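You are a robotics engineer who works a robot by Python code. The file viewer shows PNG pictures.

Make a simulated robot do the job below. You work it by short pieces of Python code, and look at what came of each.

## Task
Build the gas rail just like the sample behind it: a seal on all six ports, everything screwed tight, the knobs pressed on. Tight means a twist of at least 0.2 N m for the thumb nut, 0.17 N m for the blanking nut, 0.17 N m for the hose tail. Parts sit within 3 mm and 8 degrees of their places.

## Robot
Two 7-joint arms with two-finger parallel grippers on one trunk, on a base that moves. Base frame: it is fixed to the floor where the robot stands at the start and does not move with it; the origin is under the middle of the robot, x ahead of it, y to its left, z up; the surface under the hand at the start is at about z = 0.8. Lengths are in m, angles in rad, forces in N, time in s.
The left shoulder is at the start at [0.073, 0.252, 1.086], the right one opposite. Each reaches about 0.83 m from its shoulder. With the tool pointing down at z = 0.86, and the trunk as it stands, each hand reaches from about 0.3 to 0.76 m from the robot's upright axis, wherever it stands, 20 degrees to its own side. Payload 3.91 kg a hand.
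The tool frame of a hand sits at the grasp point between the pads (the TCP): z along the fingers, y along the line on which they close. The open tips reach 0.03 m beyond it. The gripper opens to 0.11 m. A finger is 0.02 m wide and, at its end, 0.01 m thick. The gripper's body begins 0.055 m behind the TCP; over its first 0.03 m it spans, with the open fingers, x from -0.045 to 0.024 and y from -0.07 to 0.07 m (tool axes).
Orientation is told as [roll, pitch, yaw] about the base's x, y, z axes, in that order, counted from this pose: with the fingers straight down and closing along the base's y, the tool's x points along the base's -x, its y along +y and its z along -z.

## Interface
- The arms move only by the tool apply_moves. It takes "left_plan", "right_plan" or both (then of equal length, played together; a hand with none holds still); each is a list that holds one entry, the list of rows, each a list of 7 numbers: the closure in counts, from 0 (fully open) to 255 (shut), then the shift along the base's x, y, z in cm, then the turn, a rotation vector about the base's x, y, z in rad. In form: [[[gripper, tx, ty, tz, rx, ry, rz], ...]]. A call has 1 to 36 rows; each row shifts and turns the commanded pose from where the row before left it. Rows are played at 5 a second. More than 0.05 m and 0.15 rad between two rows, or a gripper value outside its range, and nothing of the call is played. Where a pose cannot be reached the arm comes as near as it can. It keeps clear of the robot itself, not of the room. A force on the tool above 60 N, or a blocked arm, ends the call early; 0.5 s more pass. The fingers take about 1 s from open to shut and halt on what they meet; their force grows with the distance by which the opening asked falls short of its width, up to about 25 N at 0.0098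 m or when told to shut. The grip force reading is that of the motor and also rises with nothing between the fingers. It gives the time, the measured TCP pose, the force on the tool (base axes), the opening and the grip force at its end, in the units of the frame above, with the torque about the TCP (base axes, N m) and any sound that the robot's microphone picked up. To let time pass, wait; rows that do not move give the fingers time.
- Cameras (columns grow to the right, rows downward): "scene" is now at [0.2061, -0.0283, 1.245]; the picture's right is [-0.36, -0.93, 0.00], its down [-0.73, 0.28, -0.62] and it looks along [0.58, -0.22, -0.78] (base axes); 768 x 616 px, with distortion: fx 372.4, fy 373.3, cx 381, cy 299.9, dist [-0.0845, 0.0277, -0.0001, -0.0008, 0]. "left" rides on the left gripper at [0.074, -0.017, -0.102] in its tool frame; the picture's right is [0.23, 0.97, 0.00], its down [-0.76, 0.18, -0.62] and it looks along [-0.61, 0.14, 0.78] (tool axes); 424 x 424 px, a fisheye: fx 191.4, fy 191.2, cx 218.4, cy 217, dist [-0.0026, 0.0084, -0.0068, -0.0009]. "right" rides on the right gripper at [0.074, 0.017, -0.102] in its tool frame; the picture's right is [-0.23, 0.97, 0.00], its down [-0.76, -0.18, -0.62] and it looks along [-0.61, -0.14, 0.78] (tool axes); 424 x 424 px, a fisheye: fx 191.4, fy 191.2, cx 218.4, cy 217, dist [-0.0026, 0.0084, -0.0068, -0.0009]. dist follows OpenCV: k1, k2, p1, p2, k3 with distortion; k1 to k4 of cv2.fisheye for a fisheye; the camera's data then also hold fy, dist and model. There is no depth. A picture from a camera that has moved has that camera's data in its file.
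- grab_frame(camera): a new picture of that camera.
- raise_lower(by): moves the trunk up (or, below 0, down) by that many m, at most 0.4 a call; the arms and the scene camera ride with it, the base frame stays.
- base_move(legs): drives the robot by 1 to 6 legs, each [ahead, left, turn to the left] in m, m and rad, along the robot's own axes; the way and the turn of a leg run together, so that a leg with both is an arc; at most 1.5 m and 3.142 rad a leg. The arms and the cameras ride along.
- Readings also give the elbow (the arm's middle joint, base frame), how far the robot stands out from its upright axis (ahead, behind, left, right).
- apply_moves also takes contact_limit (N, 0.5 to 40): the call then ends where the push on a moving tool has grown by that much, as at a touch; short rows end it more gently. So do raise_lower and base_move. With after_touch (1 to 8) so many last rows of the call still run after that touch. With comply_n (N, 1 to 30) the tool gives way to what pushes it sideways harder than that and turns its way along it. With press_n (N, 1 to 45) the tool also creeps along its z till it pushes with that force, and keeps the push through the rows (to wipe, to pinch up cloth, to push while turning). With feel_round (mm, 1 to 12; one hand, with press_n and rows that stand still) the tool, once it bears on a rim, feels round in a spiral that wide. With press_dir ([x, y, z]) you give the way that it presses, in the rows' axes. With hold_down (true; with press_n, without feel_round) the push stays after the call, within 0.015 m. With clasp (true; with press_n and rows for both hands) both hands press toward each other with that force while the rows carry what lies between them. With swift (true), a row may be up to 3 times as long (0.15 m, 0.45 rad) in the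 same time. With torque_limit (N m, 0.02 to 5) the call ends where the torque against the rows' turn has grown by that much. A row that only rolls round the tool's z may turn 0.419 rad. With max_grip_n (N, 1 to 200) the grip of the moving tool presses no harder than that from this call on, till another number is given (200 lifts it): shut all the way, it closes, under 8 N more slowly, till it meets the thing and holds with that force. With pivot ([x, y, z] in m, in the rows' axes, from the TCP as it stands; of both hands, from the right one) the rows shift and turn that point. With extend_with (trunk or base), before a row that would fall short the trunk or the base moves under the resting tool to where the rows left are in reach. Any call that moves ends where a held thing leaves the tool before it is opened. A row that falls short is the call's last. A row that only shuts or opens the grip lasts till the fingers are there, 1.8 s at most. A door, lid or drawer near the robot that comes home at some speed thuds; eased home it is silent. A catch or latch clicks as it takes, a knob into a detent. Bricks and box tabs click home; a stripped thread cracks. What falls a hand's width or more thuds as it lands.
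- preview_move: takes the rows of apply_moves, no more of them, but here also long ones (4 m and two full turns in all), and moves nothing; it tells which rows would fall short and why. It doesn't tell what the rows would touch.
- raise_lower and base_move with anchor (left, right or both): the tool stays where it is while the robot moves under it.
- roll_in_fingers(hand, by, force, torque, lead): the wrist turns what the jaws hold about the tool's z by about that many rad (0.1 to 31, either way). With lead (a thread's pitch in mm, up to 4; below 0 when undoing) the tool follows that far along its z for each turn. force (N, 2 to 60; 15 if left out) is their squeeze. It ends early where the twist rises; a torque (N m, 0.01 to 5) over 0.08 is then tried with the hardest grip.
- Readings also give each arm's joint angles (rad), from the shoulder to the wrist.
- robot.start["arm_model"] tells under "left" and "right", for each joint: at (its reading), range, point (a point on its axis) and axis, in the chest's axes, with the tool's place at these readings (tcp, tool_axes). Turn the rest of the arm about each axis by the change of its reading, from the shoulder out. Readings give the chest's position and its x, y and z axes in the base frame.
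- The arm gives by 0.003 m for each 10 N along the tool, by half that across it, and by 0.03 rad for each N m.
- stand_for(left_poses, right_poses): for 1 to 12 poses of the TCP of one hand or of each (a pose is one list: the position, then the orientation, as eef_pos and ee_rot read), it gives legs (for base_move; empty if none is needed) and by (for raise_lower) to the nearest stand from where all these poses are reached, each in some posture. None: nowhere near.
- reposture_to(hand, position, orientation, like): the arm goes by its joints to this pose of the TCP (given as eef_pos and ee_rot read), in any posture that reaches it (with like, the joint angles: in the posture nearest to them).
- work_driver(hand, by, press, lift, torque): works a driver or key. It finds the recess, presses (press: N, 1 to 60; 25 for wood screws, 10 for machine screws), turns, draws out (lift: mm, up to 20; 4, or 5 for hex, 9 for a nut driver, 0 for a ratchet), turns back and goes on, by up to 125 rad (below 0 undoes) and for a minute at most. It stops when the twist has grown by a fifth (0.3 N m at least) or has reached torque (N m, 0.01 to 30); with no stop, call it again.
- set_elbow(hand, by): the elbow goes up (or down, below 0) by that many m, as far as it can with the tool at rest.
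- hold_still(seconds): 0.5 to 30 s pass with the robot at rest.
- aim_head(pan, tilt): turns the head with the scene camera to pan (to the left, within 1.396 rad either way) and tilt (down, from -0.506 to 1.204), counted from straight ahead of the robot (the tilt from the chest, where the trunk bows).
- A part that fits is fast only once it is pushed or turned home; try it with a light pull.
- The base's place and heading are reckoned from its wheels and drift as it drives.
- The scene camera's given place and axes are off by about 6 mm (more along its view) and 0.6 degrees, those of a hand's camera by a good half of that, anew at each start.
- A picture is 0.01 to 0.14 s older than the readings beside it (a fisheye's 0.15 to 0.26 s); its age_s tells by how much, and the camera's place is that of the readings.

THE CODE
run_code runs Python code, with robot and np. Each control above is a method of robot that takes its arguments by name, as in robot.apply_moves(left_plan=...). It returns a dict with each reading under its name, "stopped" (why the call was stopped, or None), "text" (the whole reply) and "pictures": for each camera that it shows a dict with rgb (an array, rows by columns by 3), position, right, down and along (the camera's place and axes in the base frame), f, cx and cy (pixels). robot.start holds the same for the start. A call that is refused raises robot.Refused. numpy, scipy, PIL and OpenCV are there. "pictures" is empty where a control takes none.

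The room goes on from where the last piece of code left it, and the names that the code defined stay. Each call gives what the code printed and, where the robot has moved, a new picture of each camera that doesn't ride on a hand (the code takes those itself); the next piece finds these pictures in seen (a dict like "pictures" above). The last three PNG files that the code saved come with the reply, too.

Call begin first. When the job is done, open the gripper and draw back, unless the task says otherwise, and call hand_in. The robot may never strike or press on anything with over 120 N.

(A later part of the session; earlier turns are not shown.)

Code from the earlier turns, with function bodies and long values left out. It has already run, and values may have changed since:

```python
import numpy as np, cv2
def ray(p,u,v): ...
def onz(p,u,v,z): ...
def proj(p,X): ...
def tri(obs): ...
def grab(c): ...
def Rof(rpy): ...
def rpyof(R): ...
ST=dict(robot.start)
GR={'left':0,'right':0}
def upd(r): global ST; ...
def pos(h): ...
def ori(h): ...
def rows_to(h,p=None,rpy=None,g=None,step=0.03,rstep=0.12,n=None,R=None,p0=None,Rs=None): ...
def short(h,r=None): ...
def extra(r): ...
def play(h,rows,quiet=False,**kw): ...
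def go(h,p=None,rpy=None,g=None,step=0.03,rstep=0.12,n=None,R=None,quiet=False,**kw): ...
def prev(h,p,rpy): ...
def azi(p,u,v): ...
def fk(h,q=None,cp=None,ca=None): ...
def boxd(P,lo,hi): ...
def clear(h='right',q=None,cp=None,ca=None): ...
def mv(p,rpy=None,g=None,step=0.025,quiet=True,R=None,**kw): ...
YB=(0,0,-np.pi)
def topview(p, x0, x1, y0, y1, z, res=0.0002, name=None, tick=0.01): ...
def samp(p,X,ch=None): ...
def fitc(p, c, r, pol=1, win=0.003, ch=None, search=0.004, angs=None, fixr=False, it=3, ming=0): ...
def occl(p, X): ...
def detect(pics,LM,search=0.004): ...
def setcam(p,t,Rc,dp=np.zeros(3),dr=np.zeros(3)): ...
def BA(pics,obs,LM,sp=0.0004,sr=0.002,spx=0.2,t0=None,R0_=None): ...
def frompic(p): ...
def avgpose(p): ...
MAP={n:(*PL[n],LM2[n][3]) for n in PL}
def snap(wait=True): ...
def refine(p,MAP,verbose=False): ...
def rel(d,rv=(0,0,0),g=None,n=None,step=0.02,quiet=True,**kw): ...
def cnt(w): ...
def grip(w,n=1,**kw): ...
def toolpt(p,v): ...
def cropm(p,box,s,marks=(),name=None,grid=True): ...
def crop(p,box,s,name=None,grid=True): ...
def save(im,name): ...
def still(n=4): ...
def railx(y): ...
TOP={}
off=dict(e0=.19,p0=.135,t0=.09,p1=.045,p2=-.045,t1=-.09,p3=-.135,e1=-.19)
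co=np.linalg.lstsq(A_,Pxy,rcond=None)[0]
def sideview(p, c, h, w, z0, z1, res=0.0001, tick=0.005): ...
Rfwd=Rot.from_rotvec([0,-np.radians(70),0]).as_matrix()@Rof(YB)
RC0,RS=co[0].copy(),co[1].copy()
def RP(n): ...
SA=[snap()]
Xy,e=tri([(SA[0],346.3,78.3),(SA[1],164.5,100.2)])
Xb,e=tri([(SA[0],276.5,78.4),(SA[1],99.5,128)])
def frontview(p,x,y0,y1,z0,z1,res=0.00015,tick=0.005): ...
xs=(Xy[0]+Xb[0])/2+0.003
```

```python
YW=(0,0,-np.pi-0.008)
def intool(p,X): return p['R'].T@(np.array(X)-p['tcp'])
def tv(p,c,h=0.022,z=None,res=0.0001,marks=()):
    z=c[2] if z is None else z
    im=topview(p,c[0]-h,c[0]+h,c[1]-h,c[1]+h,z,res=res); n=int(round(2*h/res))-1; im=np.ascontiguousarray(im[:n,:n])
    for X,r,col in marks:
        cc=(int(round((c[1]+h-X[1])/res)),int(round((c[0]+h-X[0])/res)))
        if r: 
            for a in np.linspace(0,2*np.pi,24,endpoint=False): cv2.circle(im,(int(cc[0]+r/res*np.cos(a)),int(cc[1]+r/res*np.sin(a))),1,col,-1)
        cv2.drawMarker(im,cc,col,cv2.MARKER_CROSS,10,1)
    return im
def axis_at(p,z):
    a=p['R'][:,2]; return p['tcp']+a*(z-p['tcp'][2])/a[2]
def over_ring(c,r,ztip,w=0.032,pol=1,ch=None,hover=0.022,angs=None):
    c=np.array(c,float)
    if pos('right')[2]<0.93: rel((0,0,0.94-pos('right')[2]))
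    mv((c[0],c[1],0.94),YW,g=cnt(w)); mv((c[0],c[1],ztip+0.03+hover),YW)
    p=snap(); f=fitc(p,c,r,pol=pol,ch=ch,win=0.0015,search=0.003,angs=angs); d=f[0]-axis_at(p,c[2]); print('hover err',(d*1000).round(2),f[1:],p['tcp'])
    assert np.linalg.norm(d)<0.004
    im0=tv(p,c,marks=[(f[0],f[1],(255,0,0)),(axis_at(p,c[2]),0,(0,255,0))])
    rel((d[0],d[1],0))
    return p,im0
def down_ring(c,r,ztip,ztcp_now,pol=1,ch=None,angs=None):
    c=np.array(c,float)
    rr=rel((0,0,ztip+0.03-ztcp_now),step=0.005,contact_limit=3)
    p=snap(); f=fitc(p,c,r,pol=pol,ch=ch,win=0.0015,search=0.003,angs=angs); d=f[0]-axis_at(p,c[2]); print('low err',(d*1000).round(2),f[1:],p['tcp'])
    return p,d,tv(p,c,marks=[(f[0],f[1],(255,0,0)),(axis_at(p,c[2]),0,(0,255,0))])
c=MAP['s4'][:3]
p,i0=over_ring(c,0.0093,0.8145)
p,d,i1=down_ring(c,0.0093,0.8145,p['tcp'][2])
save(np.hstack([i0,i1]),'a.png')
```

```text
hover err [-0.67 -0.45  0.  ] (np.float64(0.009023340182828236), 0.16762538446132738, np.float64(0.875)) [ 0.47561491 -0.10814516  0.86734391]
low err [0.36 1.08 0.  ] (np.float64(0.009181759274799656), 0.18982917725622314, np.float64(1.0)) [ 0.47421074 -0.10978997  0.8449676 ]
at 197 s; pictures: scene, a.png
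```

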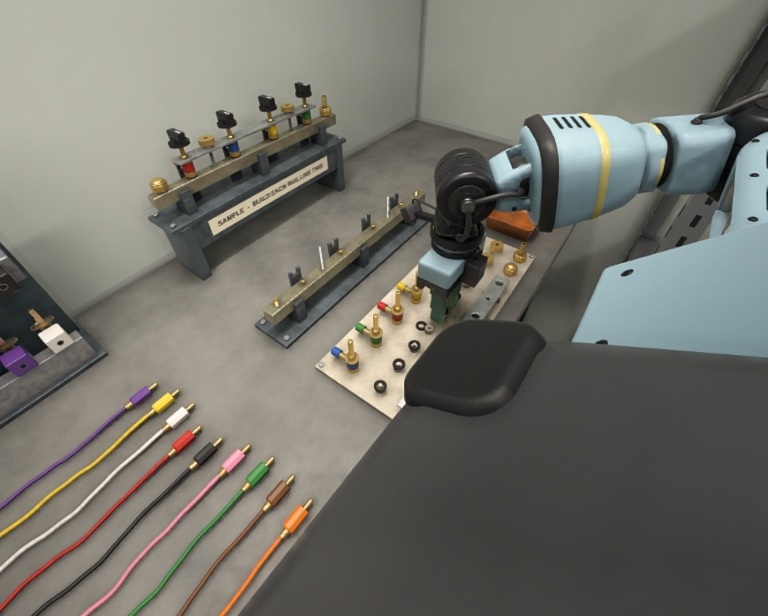

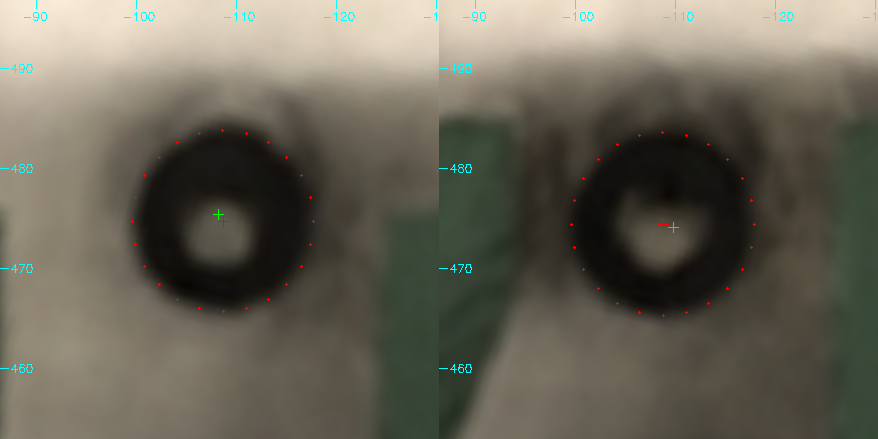

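```python
def close(F=10,n=2):
    r=play('right',[[255,0,0,0,0,0,0]]*1,True,max_grip_n=F); r=play('right',[[255,0,0,0,0,0,0]]*n,True); print('closed',short('right'),extra(r)); return r
def held_ring(p,zt,r=0.009,pol=1,ch=None):
    c=toolpt(p,(0,0,zt))[0]
    a=np.radians(np.r_[np.arange(-50,51,6),np.arange(130,231,6)])
    f=fitc(p,c,r,pol=pol,ch=ch,win=0.0015,search=0.002,angs=a)
    return f
rel((d[0],d[1],0)); close(10)
rel((0,0,0.03),step=0.006,quiet=False)
p=snap(); f=held_ring(p,0.028); print(intool(p,f[0]),f[1:])
save(np.hstack([tv(p,f[0],marks=[(f[0],f[1],(255,0,0)),(axis_at(p,f[0][2]),0,(0,255,0))]),cv2.resize(crop(p,(180,145,260,225),6),(439,439))]),'a.png')
```

```text
closed right p=[0.4745, -0.1082, 0.8463] rpy=[0.001, -0.004, 3.137] F=[0.9, 0.3, -0.3] M=[-0.01, -0.02, 0.0] w=0.0166 gf=9.9 right joints allow a turn about the tool's z of: [2.443, -3.491] | stops so far: 1
right p=[0.4739, -0.1091, 0.8749] rpy=[0.001, -0.004, 3.137] F=[-0.6, 0.9, 0.0] M=[0.0, -0.02, 0.02] w=0.0166 gf=9.7 :: right joints allow a turn about the tool's z of: [2.443, -3.491] | stops so far: 1
[-0.00090999 -0.00026818  0.02800307] (np.float64(0.00931491697310465), 0.22830020420806868, np.float64(0.8823529411764706))
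at 201 s; pictures: scene, a.png
```

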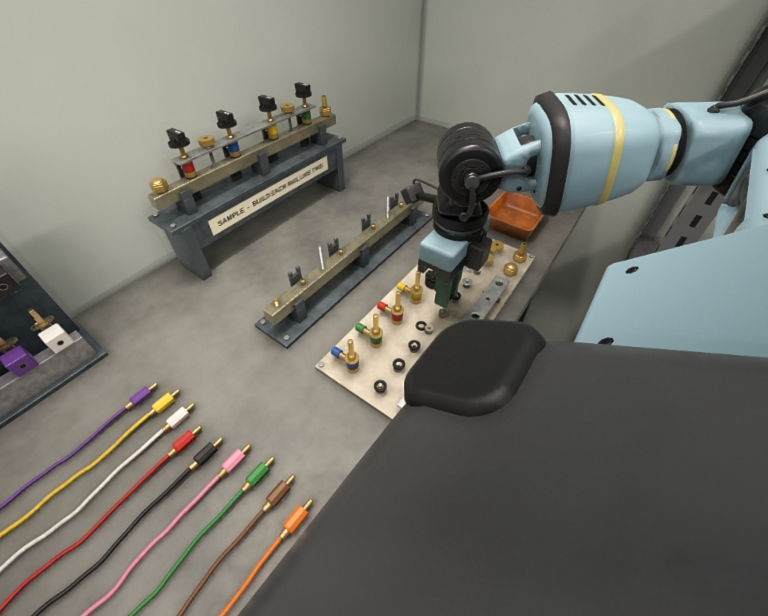

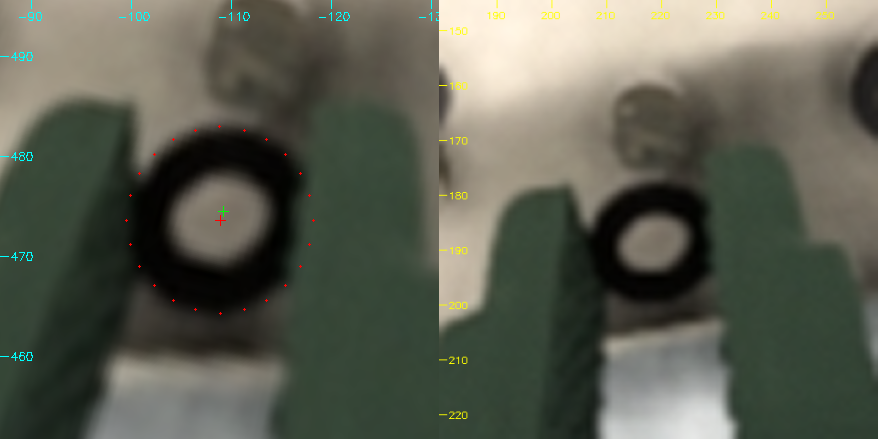

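```python
ZR=0.8575
def heldw(p,o): return toolpt(p,o)[0]
def find_boss(p,n):
    c=np.array([*RP(n),0.8675])
    f=fitc(p,c,0.0016,ch=(1,1,0),win=0.001,search=0.002,it=2); return f
def to_port(n,o,zt):
    if pos('right')[2]<0.945: rel((0,0,0.955-pos('right')[2]))
    xy=RP(n)-(Rof(YW)@o)[:2]
    mv((*xy,0.955),YW); mv((*xy,zt),YW)
    return snap()
o=intool(p,f[0])
p=to_port('p1',o,0.924)
f=find_boss(p,'p1'); print(f, RP('p1'), heldw(p,o))
save(np.hstack([tv(p,(*RP('p1'),0.8675),marks=[(f[0],f[1],(255,0,0)),(RP('p1'),0,(0,255,0))]),cv2.resize(crop(p,(180,130,260,210),6),(439,439))]),'a.png')
```

```text
(array([ 0.66329162, -0.08677539,  0.8675    ]), np.float64(0.0017085649898826054), 0.12207660756465177, np.float64(1.0)) [ 0.66366252 -0.08727759] [ 0.66277782 -0.08700875  0.89961432]
at 206 s; pictures: scene, a.png
```

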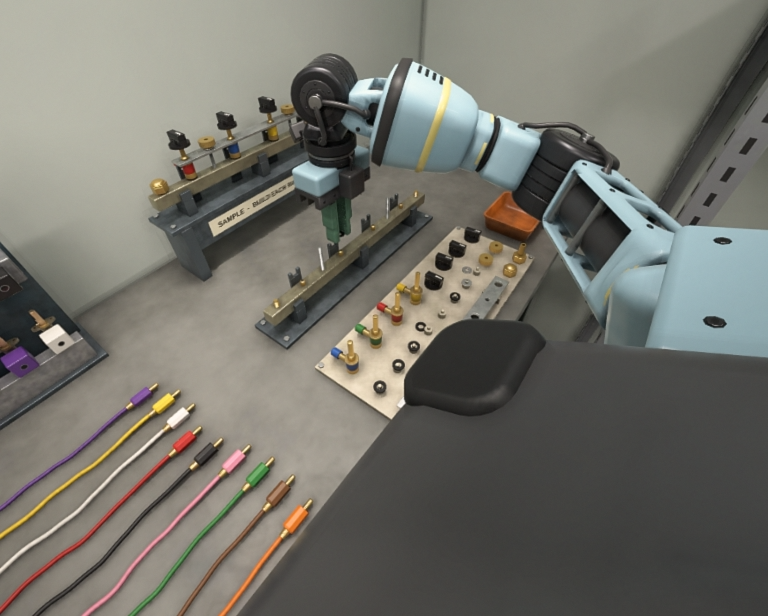

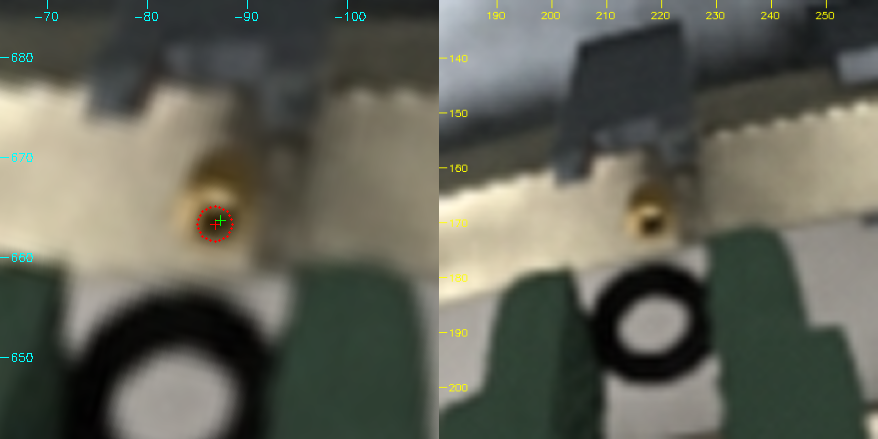

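```python
d=f[0]-heldw(p,o); rel((d[0],d[1],0.8705-heldw(p,o)[2]),step=0.008)
p=snap(); f=find_boss(p,'p1'); d=f[0]-heldw(p,o); print((d*1000).round(2),f[1:])
i0=tv(p,(*RP('p1'),0.8675),marks=[(f[0],f[1],(255,0,0)),(heldw(p,o),0,(0,255,0))])
if np.linalg.norm(d[:2])<0.0015:
    rel((d[0],d[1],0)); r=rel((0,0,-0.016),n=16,contact_limit=3,quiet=False)
    p=snap(); print(p['tcp'])
    save(np.hstack([i0,tv(p,(*RP('p1'),0.86))]),'a.png')
else: save(i0,'a.png')
```

```text
[ 0.84 -0.9  -0.91] (np.float64(0.002068744129583526), 0.09493581722471195, np.float64(0.75))
right p=[0.6656, -0.0883, 0.8929] rpy=[-0.003, 0.005, 3.129] F=[0.7, -0.4, -0.3] M=[0.0, -0.02, 0.0] w=0.0166 gf=9.7 STOP:stopped in row 6 (right hand): the force on the tool changed by as much as was asked; the commanded pose now lies on the row's line, as far along as the tool got :: right joints allow a turn about the tool's z of: [2.443, -3.491] | stops so far: 1 | stopped in row 6 (right hand): the force on the tool changed by as much as was asked; the commanded pose now lies on the row's line, as far along as the tool got
[ 0.66580079 -0.08783114  0.89313668]
at 211 s; pictures: scene, a.png
```

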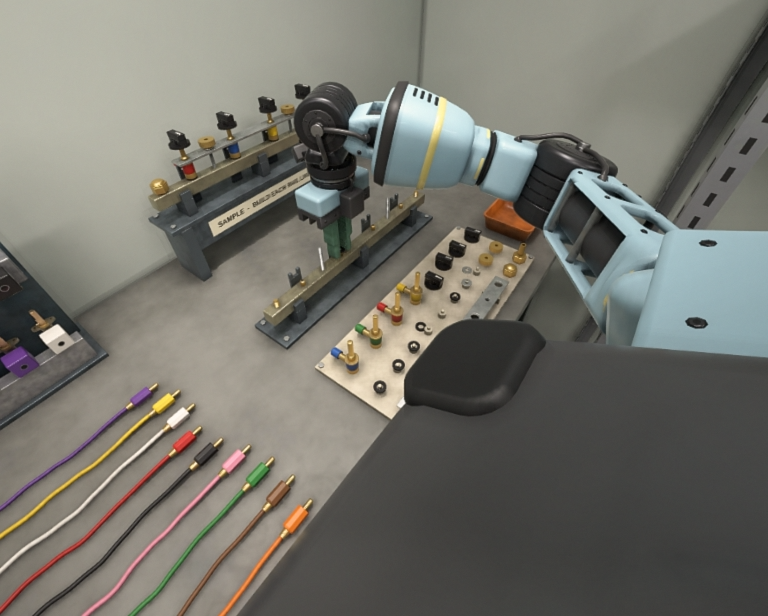

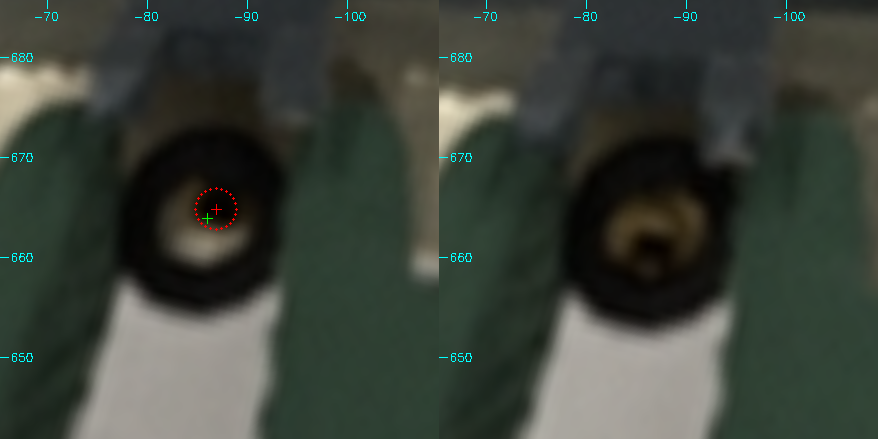

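```python
def ft(n=6):
    r=play('right',[[GR['right'],0,0,0,0,0,0]]*n,True); return np.array(r['right_force']),np.array(r['right_moment'])
for k in range(4):
    rel((0,0,-0.0005)); F,M=ft(); print(pos('right'),F,M)
    if np.linalg.norm(F)>3: break
p=snap(False); print(p['tcp'])
i0=tv(p,(*RP('p1'),0.865),marks=[(heldw(p,o),0.009,(0,255,0)),(RP('p1'),0.004,(255,0,0))])
i1=sideview(TOP['p0'],(RP('p1')[0]+0.015,RP('p1')[1]+0.0075,0),0,0.02,0.855,0.899)[:439]
i2=sideview(TOP['p2'],(RP('p1')[0]+0.015,RP('p1')[1]-0.0075,0),0,0.02,0.855,0.899)[:439]
save(np.hstack([i0,i1,i2]),'a.png')
```

```text
[ 0.6656 -0.0884  0.8929] [ 1.1 -0.3  0.5] [-0.01  0.01  0.01]
[ 0.6653 -0.0884  0.8925] [-0.6 -0.1  1. ] [ 0.    0.01 -0.01]
[ 0.6653 -0.0884  0.8924] [-0.3 -0.7  1.2] [0.02 0.03 0.03]
[ 0.6653 -0.0883  0.8924] [-3.2 -0.9  1.9] [-0.01  0.08  0.  ]
[ 0.66476561 -0.08795825  0.89247888]
at 217 s; pictures: scene, a.png
```

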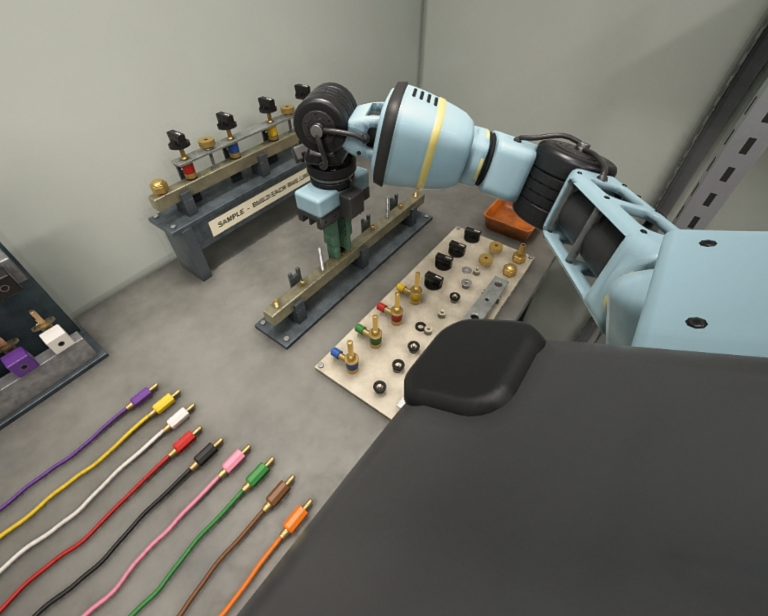

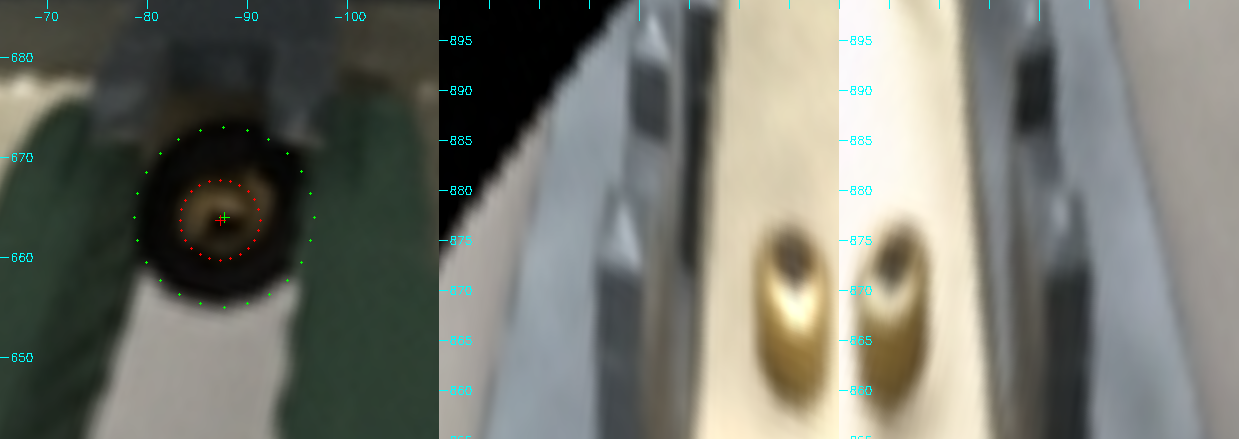

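```python
rel((0,0,0.0015)); rel((-0.0012,0,0))
def lower(dz,lim=3):
    n=max(1,int(round(abs(dz)/0.001))); r=play('right',[[GR['right'],0,0,-abs(dz)*100/n,0,0,0]]*n,True,contact_limit=lim) if False else upd(robot.apply_moves(right_plan=[[[GR['right'],0,0,-abs(dz)*100/n,0,0,0]]*n],contact_limit=lim))
    print('lower',pos('right'),'touch' if r['stopped'] else 'free',r['right_force'],('' if (not r['stopped'] or 'as much as was asked' in r['stopped']) else r['stopped']), ' '.join(l for l in r['text'].split('\n') if 'sound' in l or 'heard' in l)); return r
r=lower(0.009)
for k in range(2):
    rel((0,0,-0.0005)); F,M=ft(); print(pos('right'),F,M)
p=snap(False); print(p['tcp'])
save(tv(p,(*RP('p1'),0.860),marks=[(heldw(p,o),0.009,(0,255,0)),(RP('p1'),0.004,(255,0,0))]),'a.png')
```

```text
lower [ 0.6652 -0.0876  0.8936] touch [-0.8, 0.4, 0.4]  
[ 0.6646 -0.0878  0.8926] [-0.4  0.1  1.5] [-0.02  0.01 -0.02]
[ 0.6653 -0.0876  0.8908] [-0.9  0.8 -0.2] [ 0.01  0.02 -0.02]
[ 0.66468996 -0.08780397  0.89092098]
at 223 s; pictures: scene, a.png
```

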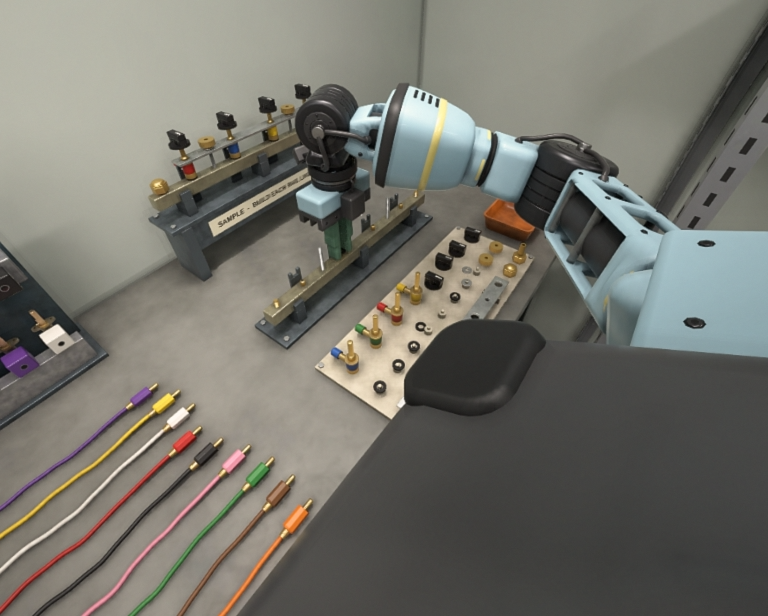

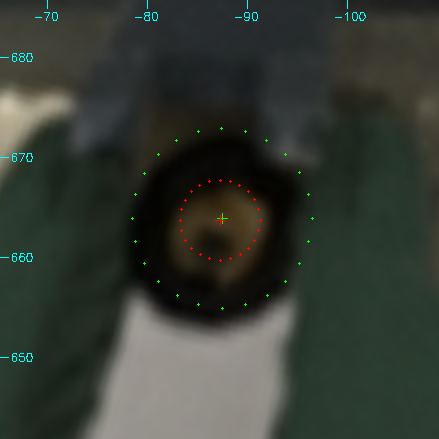

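```python
def ease_down(zgoal,Fz=3.5,step=0.0008,maxn=25,gain=0.00025,verbose=True,dead=0.9,maxlat=0.003):
    lat=np.zeros(2); F=np.zeros(3)
    for k in range(maxn):
        s=np.where(np.abs(F[:2])>dead,np.clip(F[:2]*gain,-0.0006,0.0006),0)
        if np.linalg.norm(lat+s)>maxlat: s=s*0
        lat+=s
        dz=-step if np.linalg.norm(F)<Fz else 0
        g=GR['right']; r=play('right',[[g,s[0]*100,s[1]*100,dz*100,0,0,0]]+[[g,0,0,0,0,0,0]]*4,True); F=np.array(r['right_force'])
        if verbose: print(' ',pos('right'),F,r['right_moment'])
        if F[2]>Fz and np.linalg.norm(F[:2])<0.45*F[2]: return True
        if pos('right')[2]<zgoal: return False
    return False
rel((-0.0005,0,0))
print(ease_down(0.885))
p=snap(False); print(p['tcp'])
save(tv(p,(*RP('p1'),0.860),marks=[(heldw(p,o),0.009,(0,255,0)),(RP('p1'),0.004,(255,0,0))]),'a.png')
```

```text
[ 0.6645 -0.0885  0.8894] [-0.3  1.  -0.6] [0.04, 0.0, -0.02]
  [ 0.6641 -0.0883  0.89  ] [ 0.2 -0.4  0.4] [0.04, 0.02, -0.01]
  [ 0.6641 -0.0883  0.89  ] [-0.7  0.5  0. ] [0.0, 0.01, 0.03]
  [ 0.664  -0.0868  0.8881] [-0.2 -0.1  0.4] [0.03, 0.0, 0.0]
  [ 0.664  -0.0868  0.8876] [0.3 0.  0.6] [0.02, 0.01, -0.03]
  [ 0.664  -0.0868  0.8876] [-1.3  0.3  3.2] [-0.04, 0.05, -0.01]
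  [ 0.664  -0.0868  0.8876] [0.1 0.  3.1] [-0.03, 0.04, 0.02]
  [ 0.6639 -0.0868  0.8877] [2.  0.7 5.7] [-0.04, -0.03, -0.02]
True
[ 0.66445531 -0.08719798  0.88755031]
at 232 s; pictures: scene, a.png
```

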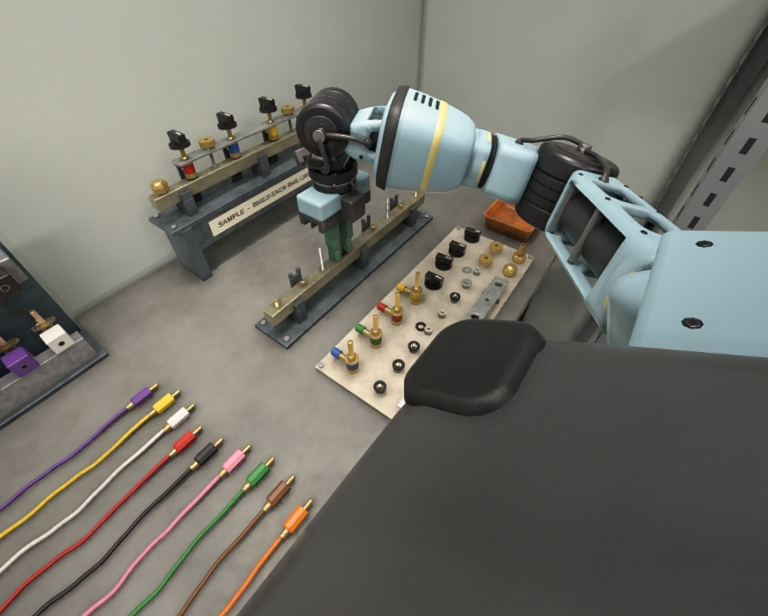

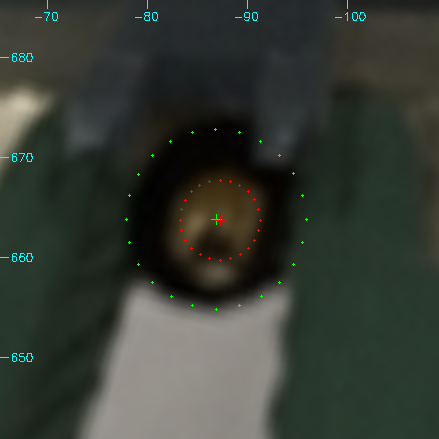

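```python
def release(w=0.027,up=0.0015,rise=0.04):
    if up: rel((0,0,up))
    grip(w,3); rel((0,0,rise),step=0.01)
release()
p=snap(); f=fitc(p,(*RP('p1'),0.859),0.009,win=0.0015,search=0.002); print(f,RP('p1'))
save(tv(p,(*RP('p1'),0.859),marks=[(f[0],f[1],(0,255,0)),(RP('p1'),0.004,(255,0,0))]),'a.png')
```

```text
(array([ 0.66400782, -0.08668749,  0.859     ]), np.float64(0.008856212695298633), 0.22606767296411914, np.float64(0.875)) [ 0.66366252 -0.08727759]
at 235 s; pictures: scene, a.png
```

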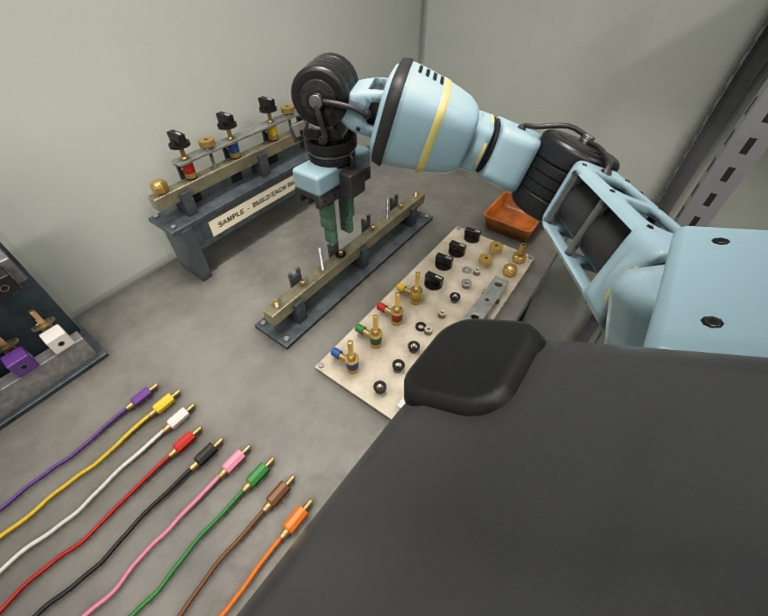

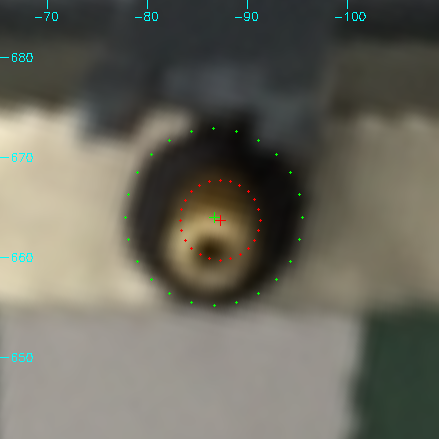

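```python
def pick_ring(c,r=0.0093,ztip=0.8145,pol=1,ch=None,F=10,zt=0.0275,angs=None):
    p,i0=over_ring(c,r,ztip,pol=pol,ch=ch,angs=angs)
    p,d,i1=down_ring(c,r,ztip,p['tcp'][2],pol=pol,ch=ch,angs=angs)
    assert np.linalg.norm(d)<0.0025
    dz=ztip+0.03-p['tcp'][2]
    rel((d[0],d[1],dz*0.5 if abs(dz)>0.0008 else 0)); close(F); z_g=pos('right')[2]
    rel((0,0,0.03),step=0.006)
    p=snap(); f=held_ring(p,zt,r=0.009,pol=pol,ch=ch); o=intool(p,f[0]); print('held',(o*1000).round(2),f[1:],p['w'])
    i2=tv(p,f[0],marks=[(f[0],f[1],(255,0,0)),(axis_at(p,f[0][2]),0,(0,255,0))])
    assert 0.014<p['w']<0.019 and np.linalg.norm(o[:2])<0.003
    return o,np.hstack([i0,i1,i2])
def place_seal(n,o):
    p=to_port(n,o,0.924); Y=heldw(p,o); tgt=np.array([*RP(n),0.8675]); mk=[(RP(n),0.004,(0,255,0))]
    if n[0]=='p':
        f=find_boss(p,n); print('boss-map',((f[0]-tgt)*1000).round(2),f[1:]); mk.append((f[0],f[1],(255,0,0)))
        if np.linalg.norm(f[0]-tgt)<0.002 and f[3]>0.8: tgt=0.7*f[0]+0.3*tgt
    i0=tv(p,tgt,z=0.8675 if n[0]=='p' else 0.869,marks=mk)
    d=tgt-Y; rel((d[0],d[1],0.874-Y[2]),step=0.008)
    p=snap(); d=np.array([*RP(n),0])-heldw(p,o); print('near (by map)',(d[:2]*1000).round(2))
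    if np.linalg.norm(d[:2])>0.0008: rel((d[0]*0.5,d[1]*0.5,0))
    r=lower(p['tcp'][2]-0.8885,2.5)
    ok=ease_down(0.885,Fz=2.5); z=pos('right')[2]
    p=snap(False); i1=tv(p,(*RP(n),0.860),marks=[(heldw(p,o),0.009,(0,255,0)),(RP(n),0.004,(255,0,0))])
    if not ok or z>0.8895: print('NOT DOWN'); return np.hstack([i0,i1,i1])
    release(); p=snap(); f=fitc(p,(*RP(n),0.859),0.009,win=0.0015,search=0.002); print('placed',((f[0][:2]-RP(n))*1000).round(2))
    return np.hstack([i0,i1,tv(p,(*RP(n),0.859),marks=[(f[0],f[1],(0,255,0)),(RP(n),0.004,(255,0,0))])])
o,a=pick_ring(MAP['s5'][:3]); b=place_seal('p2',o); save(np.vstack([a,b]),'a.png')
```

```text
hover err [ 1.04 -0.08  0.  ] (np.float64(0.009087929581645893), 0.17428841807633644, np.float64(0.8333333333333334)) [ 0.47426189 -0.14968803  0.86766304]
low err [-0.86  0.53  0.  ] (np.float64(0.009204486928808923), 0.17398795666401526, np.float64(0.9583333333333334)) [ 0.47535438 -0.15052205  0.84487113]
closed right p=[0.474, -0.1504, 0.8437] rpy=[0.006, 0.0, 3.137] F=[0.6, 0.2, -1.1] M=[-0.01, -0.01, -0.01] w=0.0168 gf=9.8 right joints allow a turn about the tool's z of: [2.443, -3.316] | stops so far: 1
held [ 0.34 -0.24 27.5 ] (np.float64(0.009165887402369748), 0.13869568213410588, np.float64(1.0)) 0.0168
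boss-map [0.24 0.26 0.  ] (np.float64(0.0014848280085667687), 0.10696729920711766, np.float64(1.0))
near (by map) [0.39 0.08]
lower [ 0.6633 -0.1773  0.894 ] touch [-1.1, 1.0, 0.1]  
  [ 0.6631 -0.1772  0.8937] [ 1.1 -0.8  1.7] [0.02, 0.06, -0.01]
  [ 0.6631 -0.1768  0.8935] [-2.  -0.5  2. ] [-0.02, 0.08, 0.03]
  [ 0.6631 -0.1768  0.8935] [-2.9  1.2  2.9] [0.01, 0.09, 0.0]
  [ 0.6631 -0.1782  0.8927] [-0.4  0.6  2. ] [0.0, 0.0, -0.02]
  [ 0.6639 -0.1773  0.8918] [-1.   0.2 -1.7] [0.0, 0.04, 0.03]
  [ 0.6629 -0.1778  0.8913] [0.1 0.1 0.2] [0.01, -0.03, 0.03]
  [ 0.6629 -0.1778  0.8913] [-0.7 -0.2 -0.2] [-0.02, -0.01, -0.01]
  [ 0.6616 -0.1771  0.8892] [ 0.3 -0.4  0.1] [-0.01, 0.02, 0.0]
  [ 0.6619 -0.177   0.8887] [-1.9 -1.8  2.2] [-0.08, 0.01, -0.04]
  [ 0.6628 -0.1768  0.8896] [-1.  -0.5 -0.4] [-0.01, 0.0, 0.02]
  [ 0.6632 -0.1767  0.8882] [-1.3 -0.4  0.3] [0.0, -0.03, 0.0]
  [ 0.6627 -0.1768  0.8881] [1.5 1.  2.6] [-0.02, -0.1, 0.02]
  [ 0.6627 -0.1769  0.8881] [2.  0.5 1.7] [-0.01, -0.11, 0.05]
  [ 0.6628 -0.1769  0.8882] [-1.2  2.9  3.4] [0.03, -0.01, 0.02]
  [ 0.6628 -0.1768  0.8881] [0.6 0.2 2.9] [-0.03, -0.05, 0.0]
placed [ 0.18 -0.38]
at 275 s; pictures: scene, a.png
```

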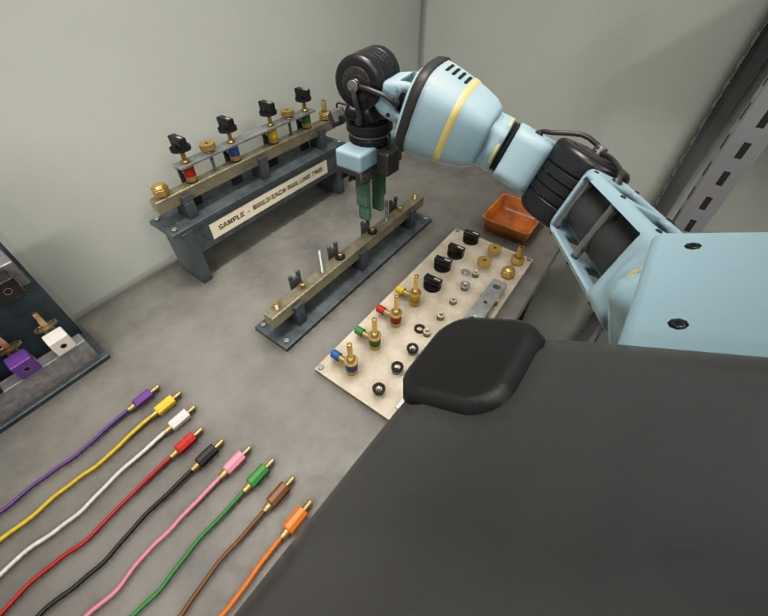

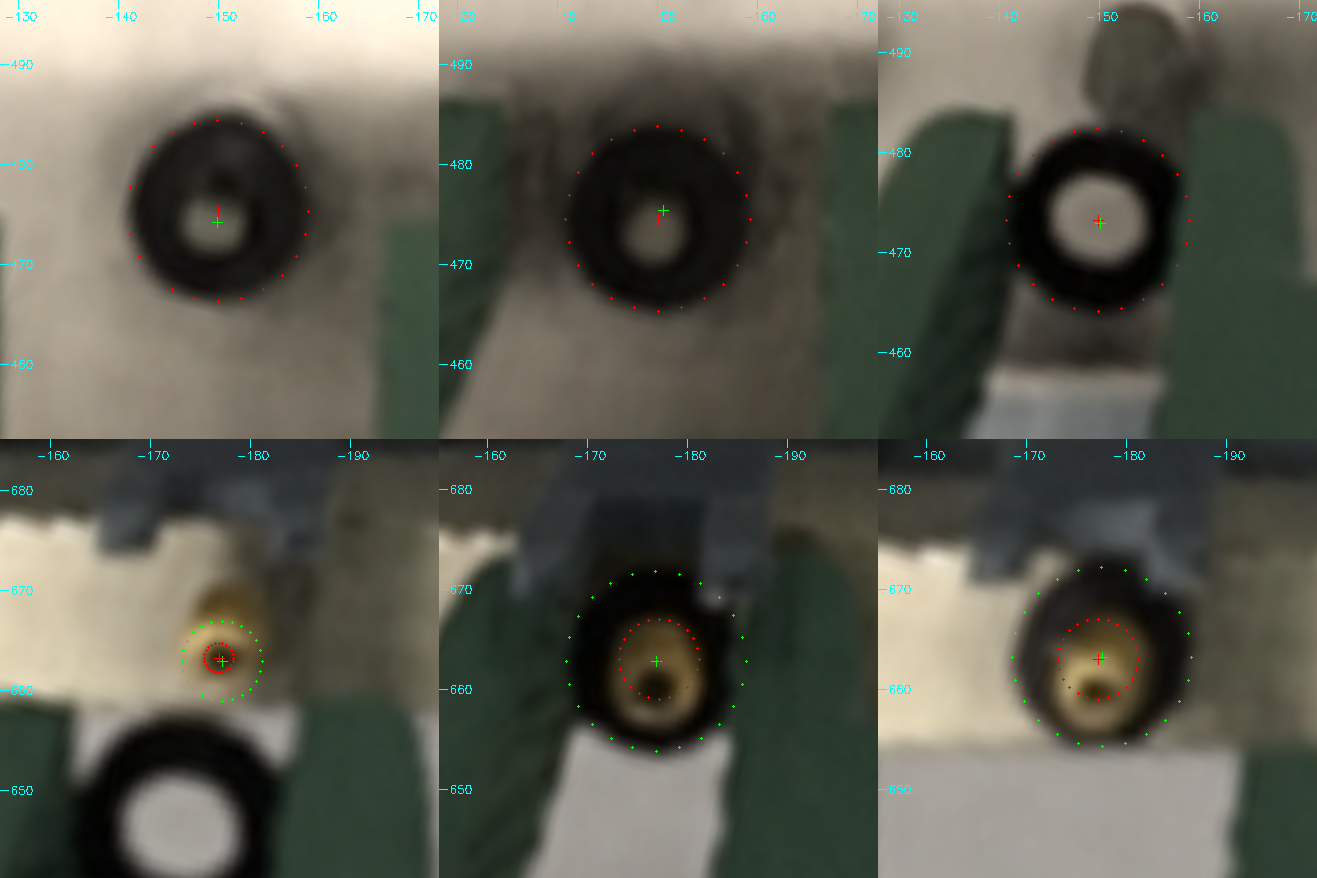

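```python
bias=np.array([0.0006,0,0])
o,a=pick_ring(MAP['s2'][:3]); b=place_seal('p3',o+bias); save(np.vstack([a,b]),'a.png')
if ST['right_grip_width']>0.02:
    o,a=pick_ring(MAP['s1'][:3]); b=place_seal('p0',o+bias); save(np.vstack([a,b]),'b.png')
print(prev('right',(0.4766,0.0589,0.94),YW)); print(prev('right',(0.4766,0.0589,0.845),YW))
```

```text
hover err [1.19 1.82 0.  ] (np.float64(0.008975095405819929), 0.19571429488995115, np.float64(0.8541666666666666)) [ 0.47390455 -0.02719216  0.86636815]
low err [-0.13 -0.79  0.  ] (np.float64(0.009141567181823063), 0.1880244341083505, np.float64(1.0)) [ 0.47575172 -0.02394601  0.84499191]
closed right p=[0.4762, -0.0234, 0.8461] rpy=[0.004, -0.002, 3.128] F=[-0.1, 1.7, 0.1] M=[0.0, -0.02, 0.0] w=0.0166 gf=9.9 right joints allow a turn about the tool's z of: [2.094, -3.84] | stops so far: 1
held [-0.78 -0.13 27.5 ] (np.float64(0.009098190791346945), 0.1864782629217615, np.float64(1.0)) 0.0166
boss-map [ 0.17 -0.38  0.  ] (np.float64(0.001492549051839359), 0.10425366619255062, np.float64(1.0))
near (by map) [-0.91  1.18]
lower [ 0.6637 -0.2669  0.89  ] free [-0.7, -0.2, -0.3]  
  [ 0.6621 -0.2665  0.8903] [-1.1 -0.7  1.2] [0.03, 0.02, 0.03]
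  [ 0.6621 -0.2665  0.8903] [-0.1  0.1  1.6] [0.03, -0.02, 0.0]
  [ 0.6621 -0.2665  0.8903] [ 0.1 -0.7  4.2] [0.08, -0.01, -0.01]
NOT DOWN
every row is in reach
every row is in reach
at 302 s; pictures: scene, a.png
```

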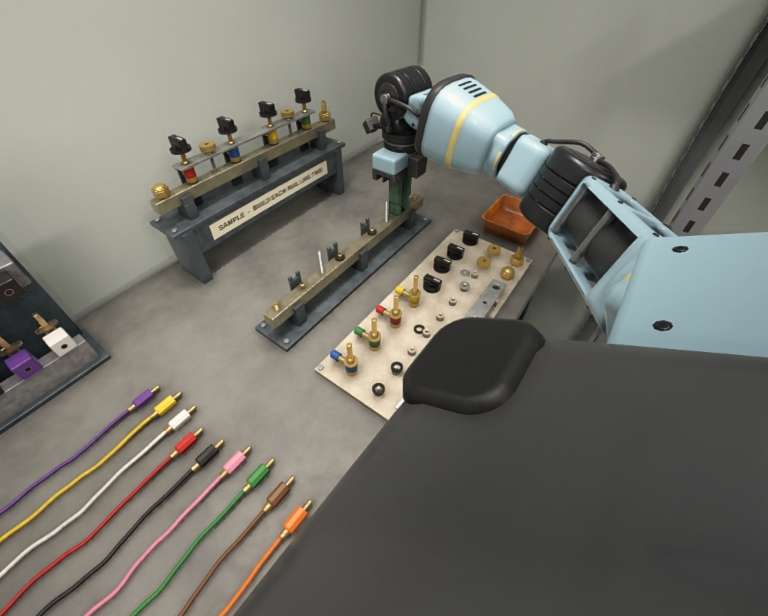

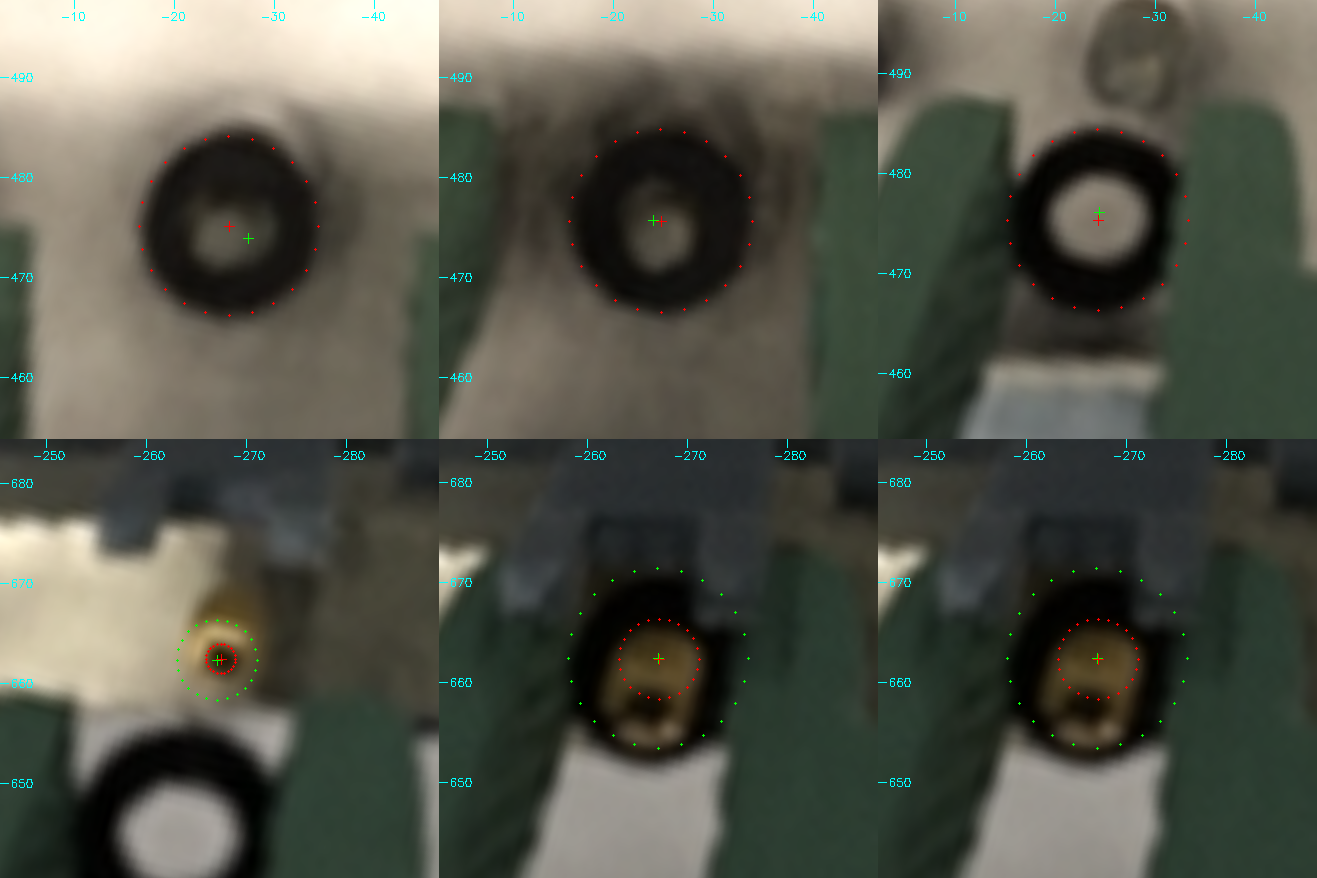

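```python
release(); p=snap(); n='p3'; f=fitc(p,(*RP(n),0.859),0.009,win=0.0015,search=0.002); print('placed',((f[0][:2]-RP(n))*1000).round(2))
save(tv(p,(*RP(n),0.859),marks=[(f[0],f[1],(0,255,0)),(RP(n),0.004,(255,0,0))]),'a.png')
o,a=pick_ring(MAP['s1'][:3]); b=place_seal('p0',o+bias); save(np.vstack([a,b]),'b.png')
```

```text
placed [-0.48  0.34]
hover err [ 0.18 -1.62  0.  ] (np.float64(0.008994483740357483), 0.2066972479653478, np.float64(0.8541666666666666)) [0.47530386 0.01702842 0.86614974]
low err [0.03 0.16 0.  ] (np.float64(0.009077796835367783), 0.15488856402406462, np.float64(0.875)) [0.47610171 0.01527196 0.84400018]
closed right p=[0.4774, 0.0166, 0.8442] rpy=[-0.001, 0.001, 3.127] F=[-0.9, 0.2, 0.3] M=[-0.01, -0.03, 0.0] w=0.0171 gf=9.5 right joints allow a turn about the tool's z of: [1.92, -4.014] | stops so far: 1
held [-1.27 -0.11 27.5 ] (np.float64(0.009167741319693239), 0.15855342549323684, np.float64(0.9117647058823529)) 0.017
boss-map [ 1.46 -0.09  0.  ] (np.float64(0.0012570665047801418), 0.12549906970573274, np.float64(1.0))
near (by map) [-0.44 -0.69]
lower [0.6654 0.0035 0.8932] touch [0.6, -1.0, 0.9]  
  [0.6653 0.0034 0.893 ] [-0.3 -0.6  2.2] [-0.05, 0.0, 0.0]
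  [0.6653 0.0032 0.8929] [ 0.4 -0.5  2.2] [-0.05, -0.01, 0.0]
  [0.6661 0.0032 0.8895] [ 0.1  0.4 -0.1] [0.0, -0.03, 0.0]
  [0.6662 0.0033 0.8898] [-0.4  0.5 -0.8] [0.03, -0.02, 0.01]
  [0.6657 0.0022 0.8889] [ 0.2  0.4 -0.4] [-0.02, 0.02, 0.02]
  [0.6653 0.0025 0.8888] [-1.3 -0.1  0. ] [0.0, -0.01, -0.01]
  [0.6654 0.0025 0.8888] [ 0.4 -0.1  0.9] [-0.03, 0.03, -0.02]
  [0.6654 0.0026 0.8886] [ 1.2 -0.8  2. ] [0.01, -0.01, -0.01]
  [0.6655 0.0026 0.8886] [-1.2 -1.9  5.1] [0.01, 0.1, 0.01]
placed [0.66 0.19]
at 341 s; pictures: scene, a.png, b.png
```

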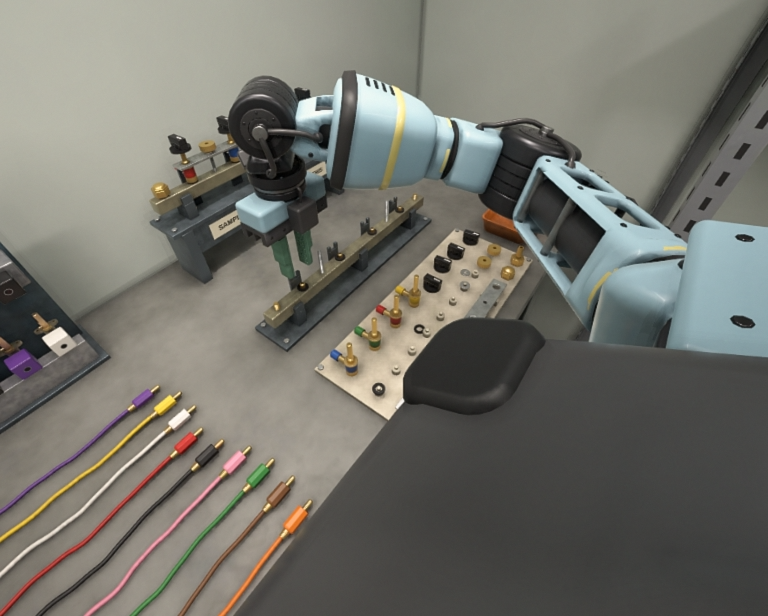

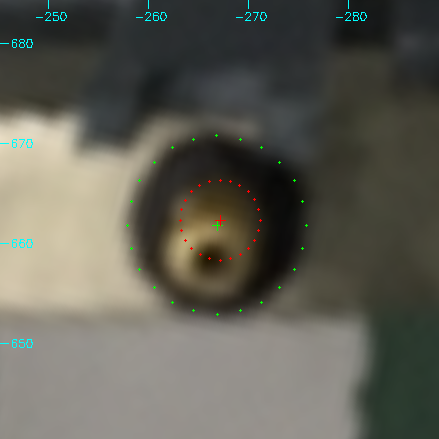

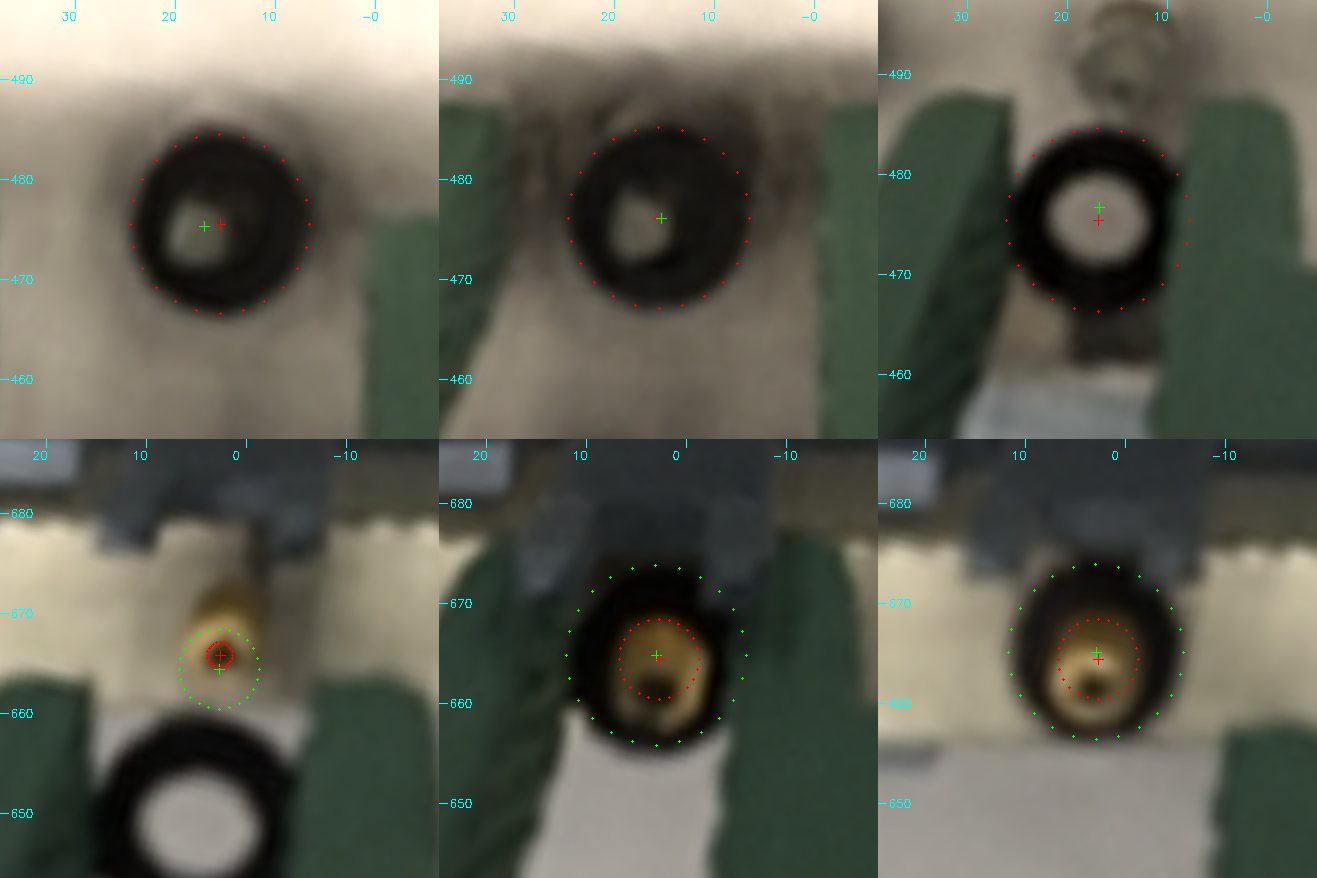

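```python
o,a=pick_ring(MAP['s0'][:3]); o=o+bias
p=to_port('e0',o,0.924); f=find_boss(p,'p0'); print(f[0][:2]-RP('p0'),f[1:]); print(heldw(p,o),RP('e0'))
save(np.hstack([a,tv(p,(*RP('e0'),0.869),marks=[(RP('e0'),0.003,(255,0,0))])]),'a.png')
```

```text
hover err [0.26 1.28 0.  ] (np.float64(0.009015516711460933), 0.2035999277100077, np.float64(0.8958333333333334)) [0.47582778 0.05790728 0.86609603]
low err [-0.95  0.01  0.  ] (np.float64(0.00897055273254298), 0.2197959132433631, np.float64(0.9583333333333334)) [0.47730491 0.06082837 0.84482542]
closed right p=[0.4774, 0.0589, 0.8466] rpy=[-0.001, 0.001, 3.131] F=[0.1, 0.2, 0.3] M=[0.0, 0.0, 0.01] w=0.0166 gf=9.8 right joints allow a turn about the tool's z of: [1.745, -4.189] | stops so far: 1
held [-1.65 -0.7  27.5 ] (np.float64(0.009238650185643486), 0.24969559659898088, np.float64(0.7352941176470589)) 0.0166
[0.00079748 0.00035394] (np.float64(0.0014684350106372727), 0.1530207390291527, np.float64(1.0))
[0.66500895 0.0587781  0.89646795] [0.66478573 0.05764686]
at 357 s; pictures: scene, a.png
```

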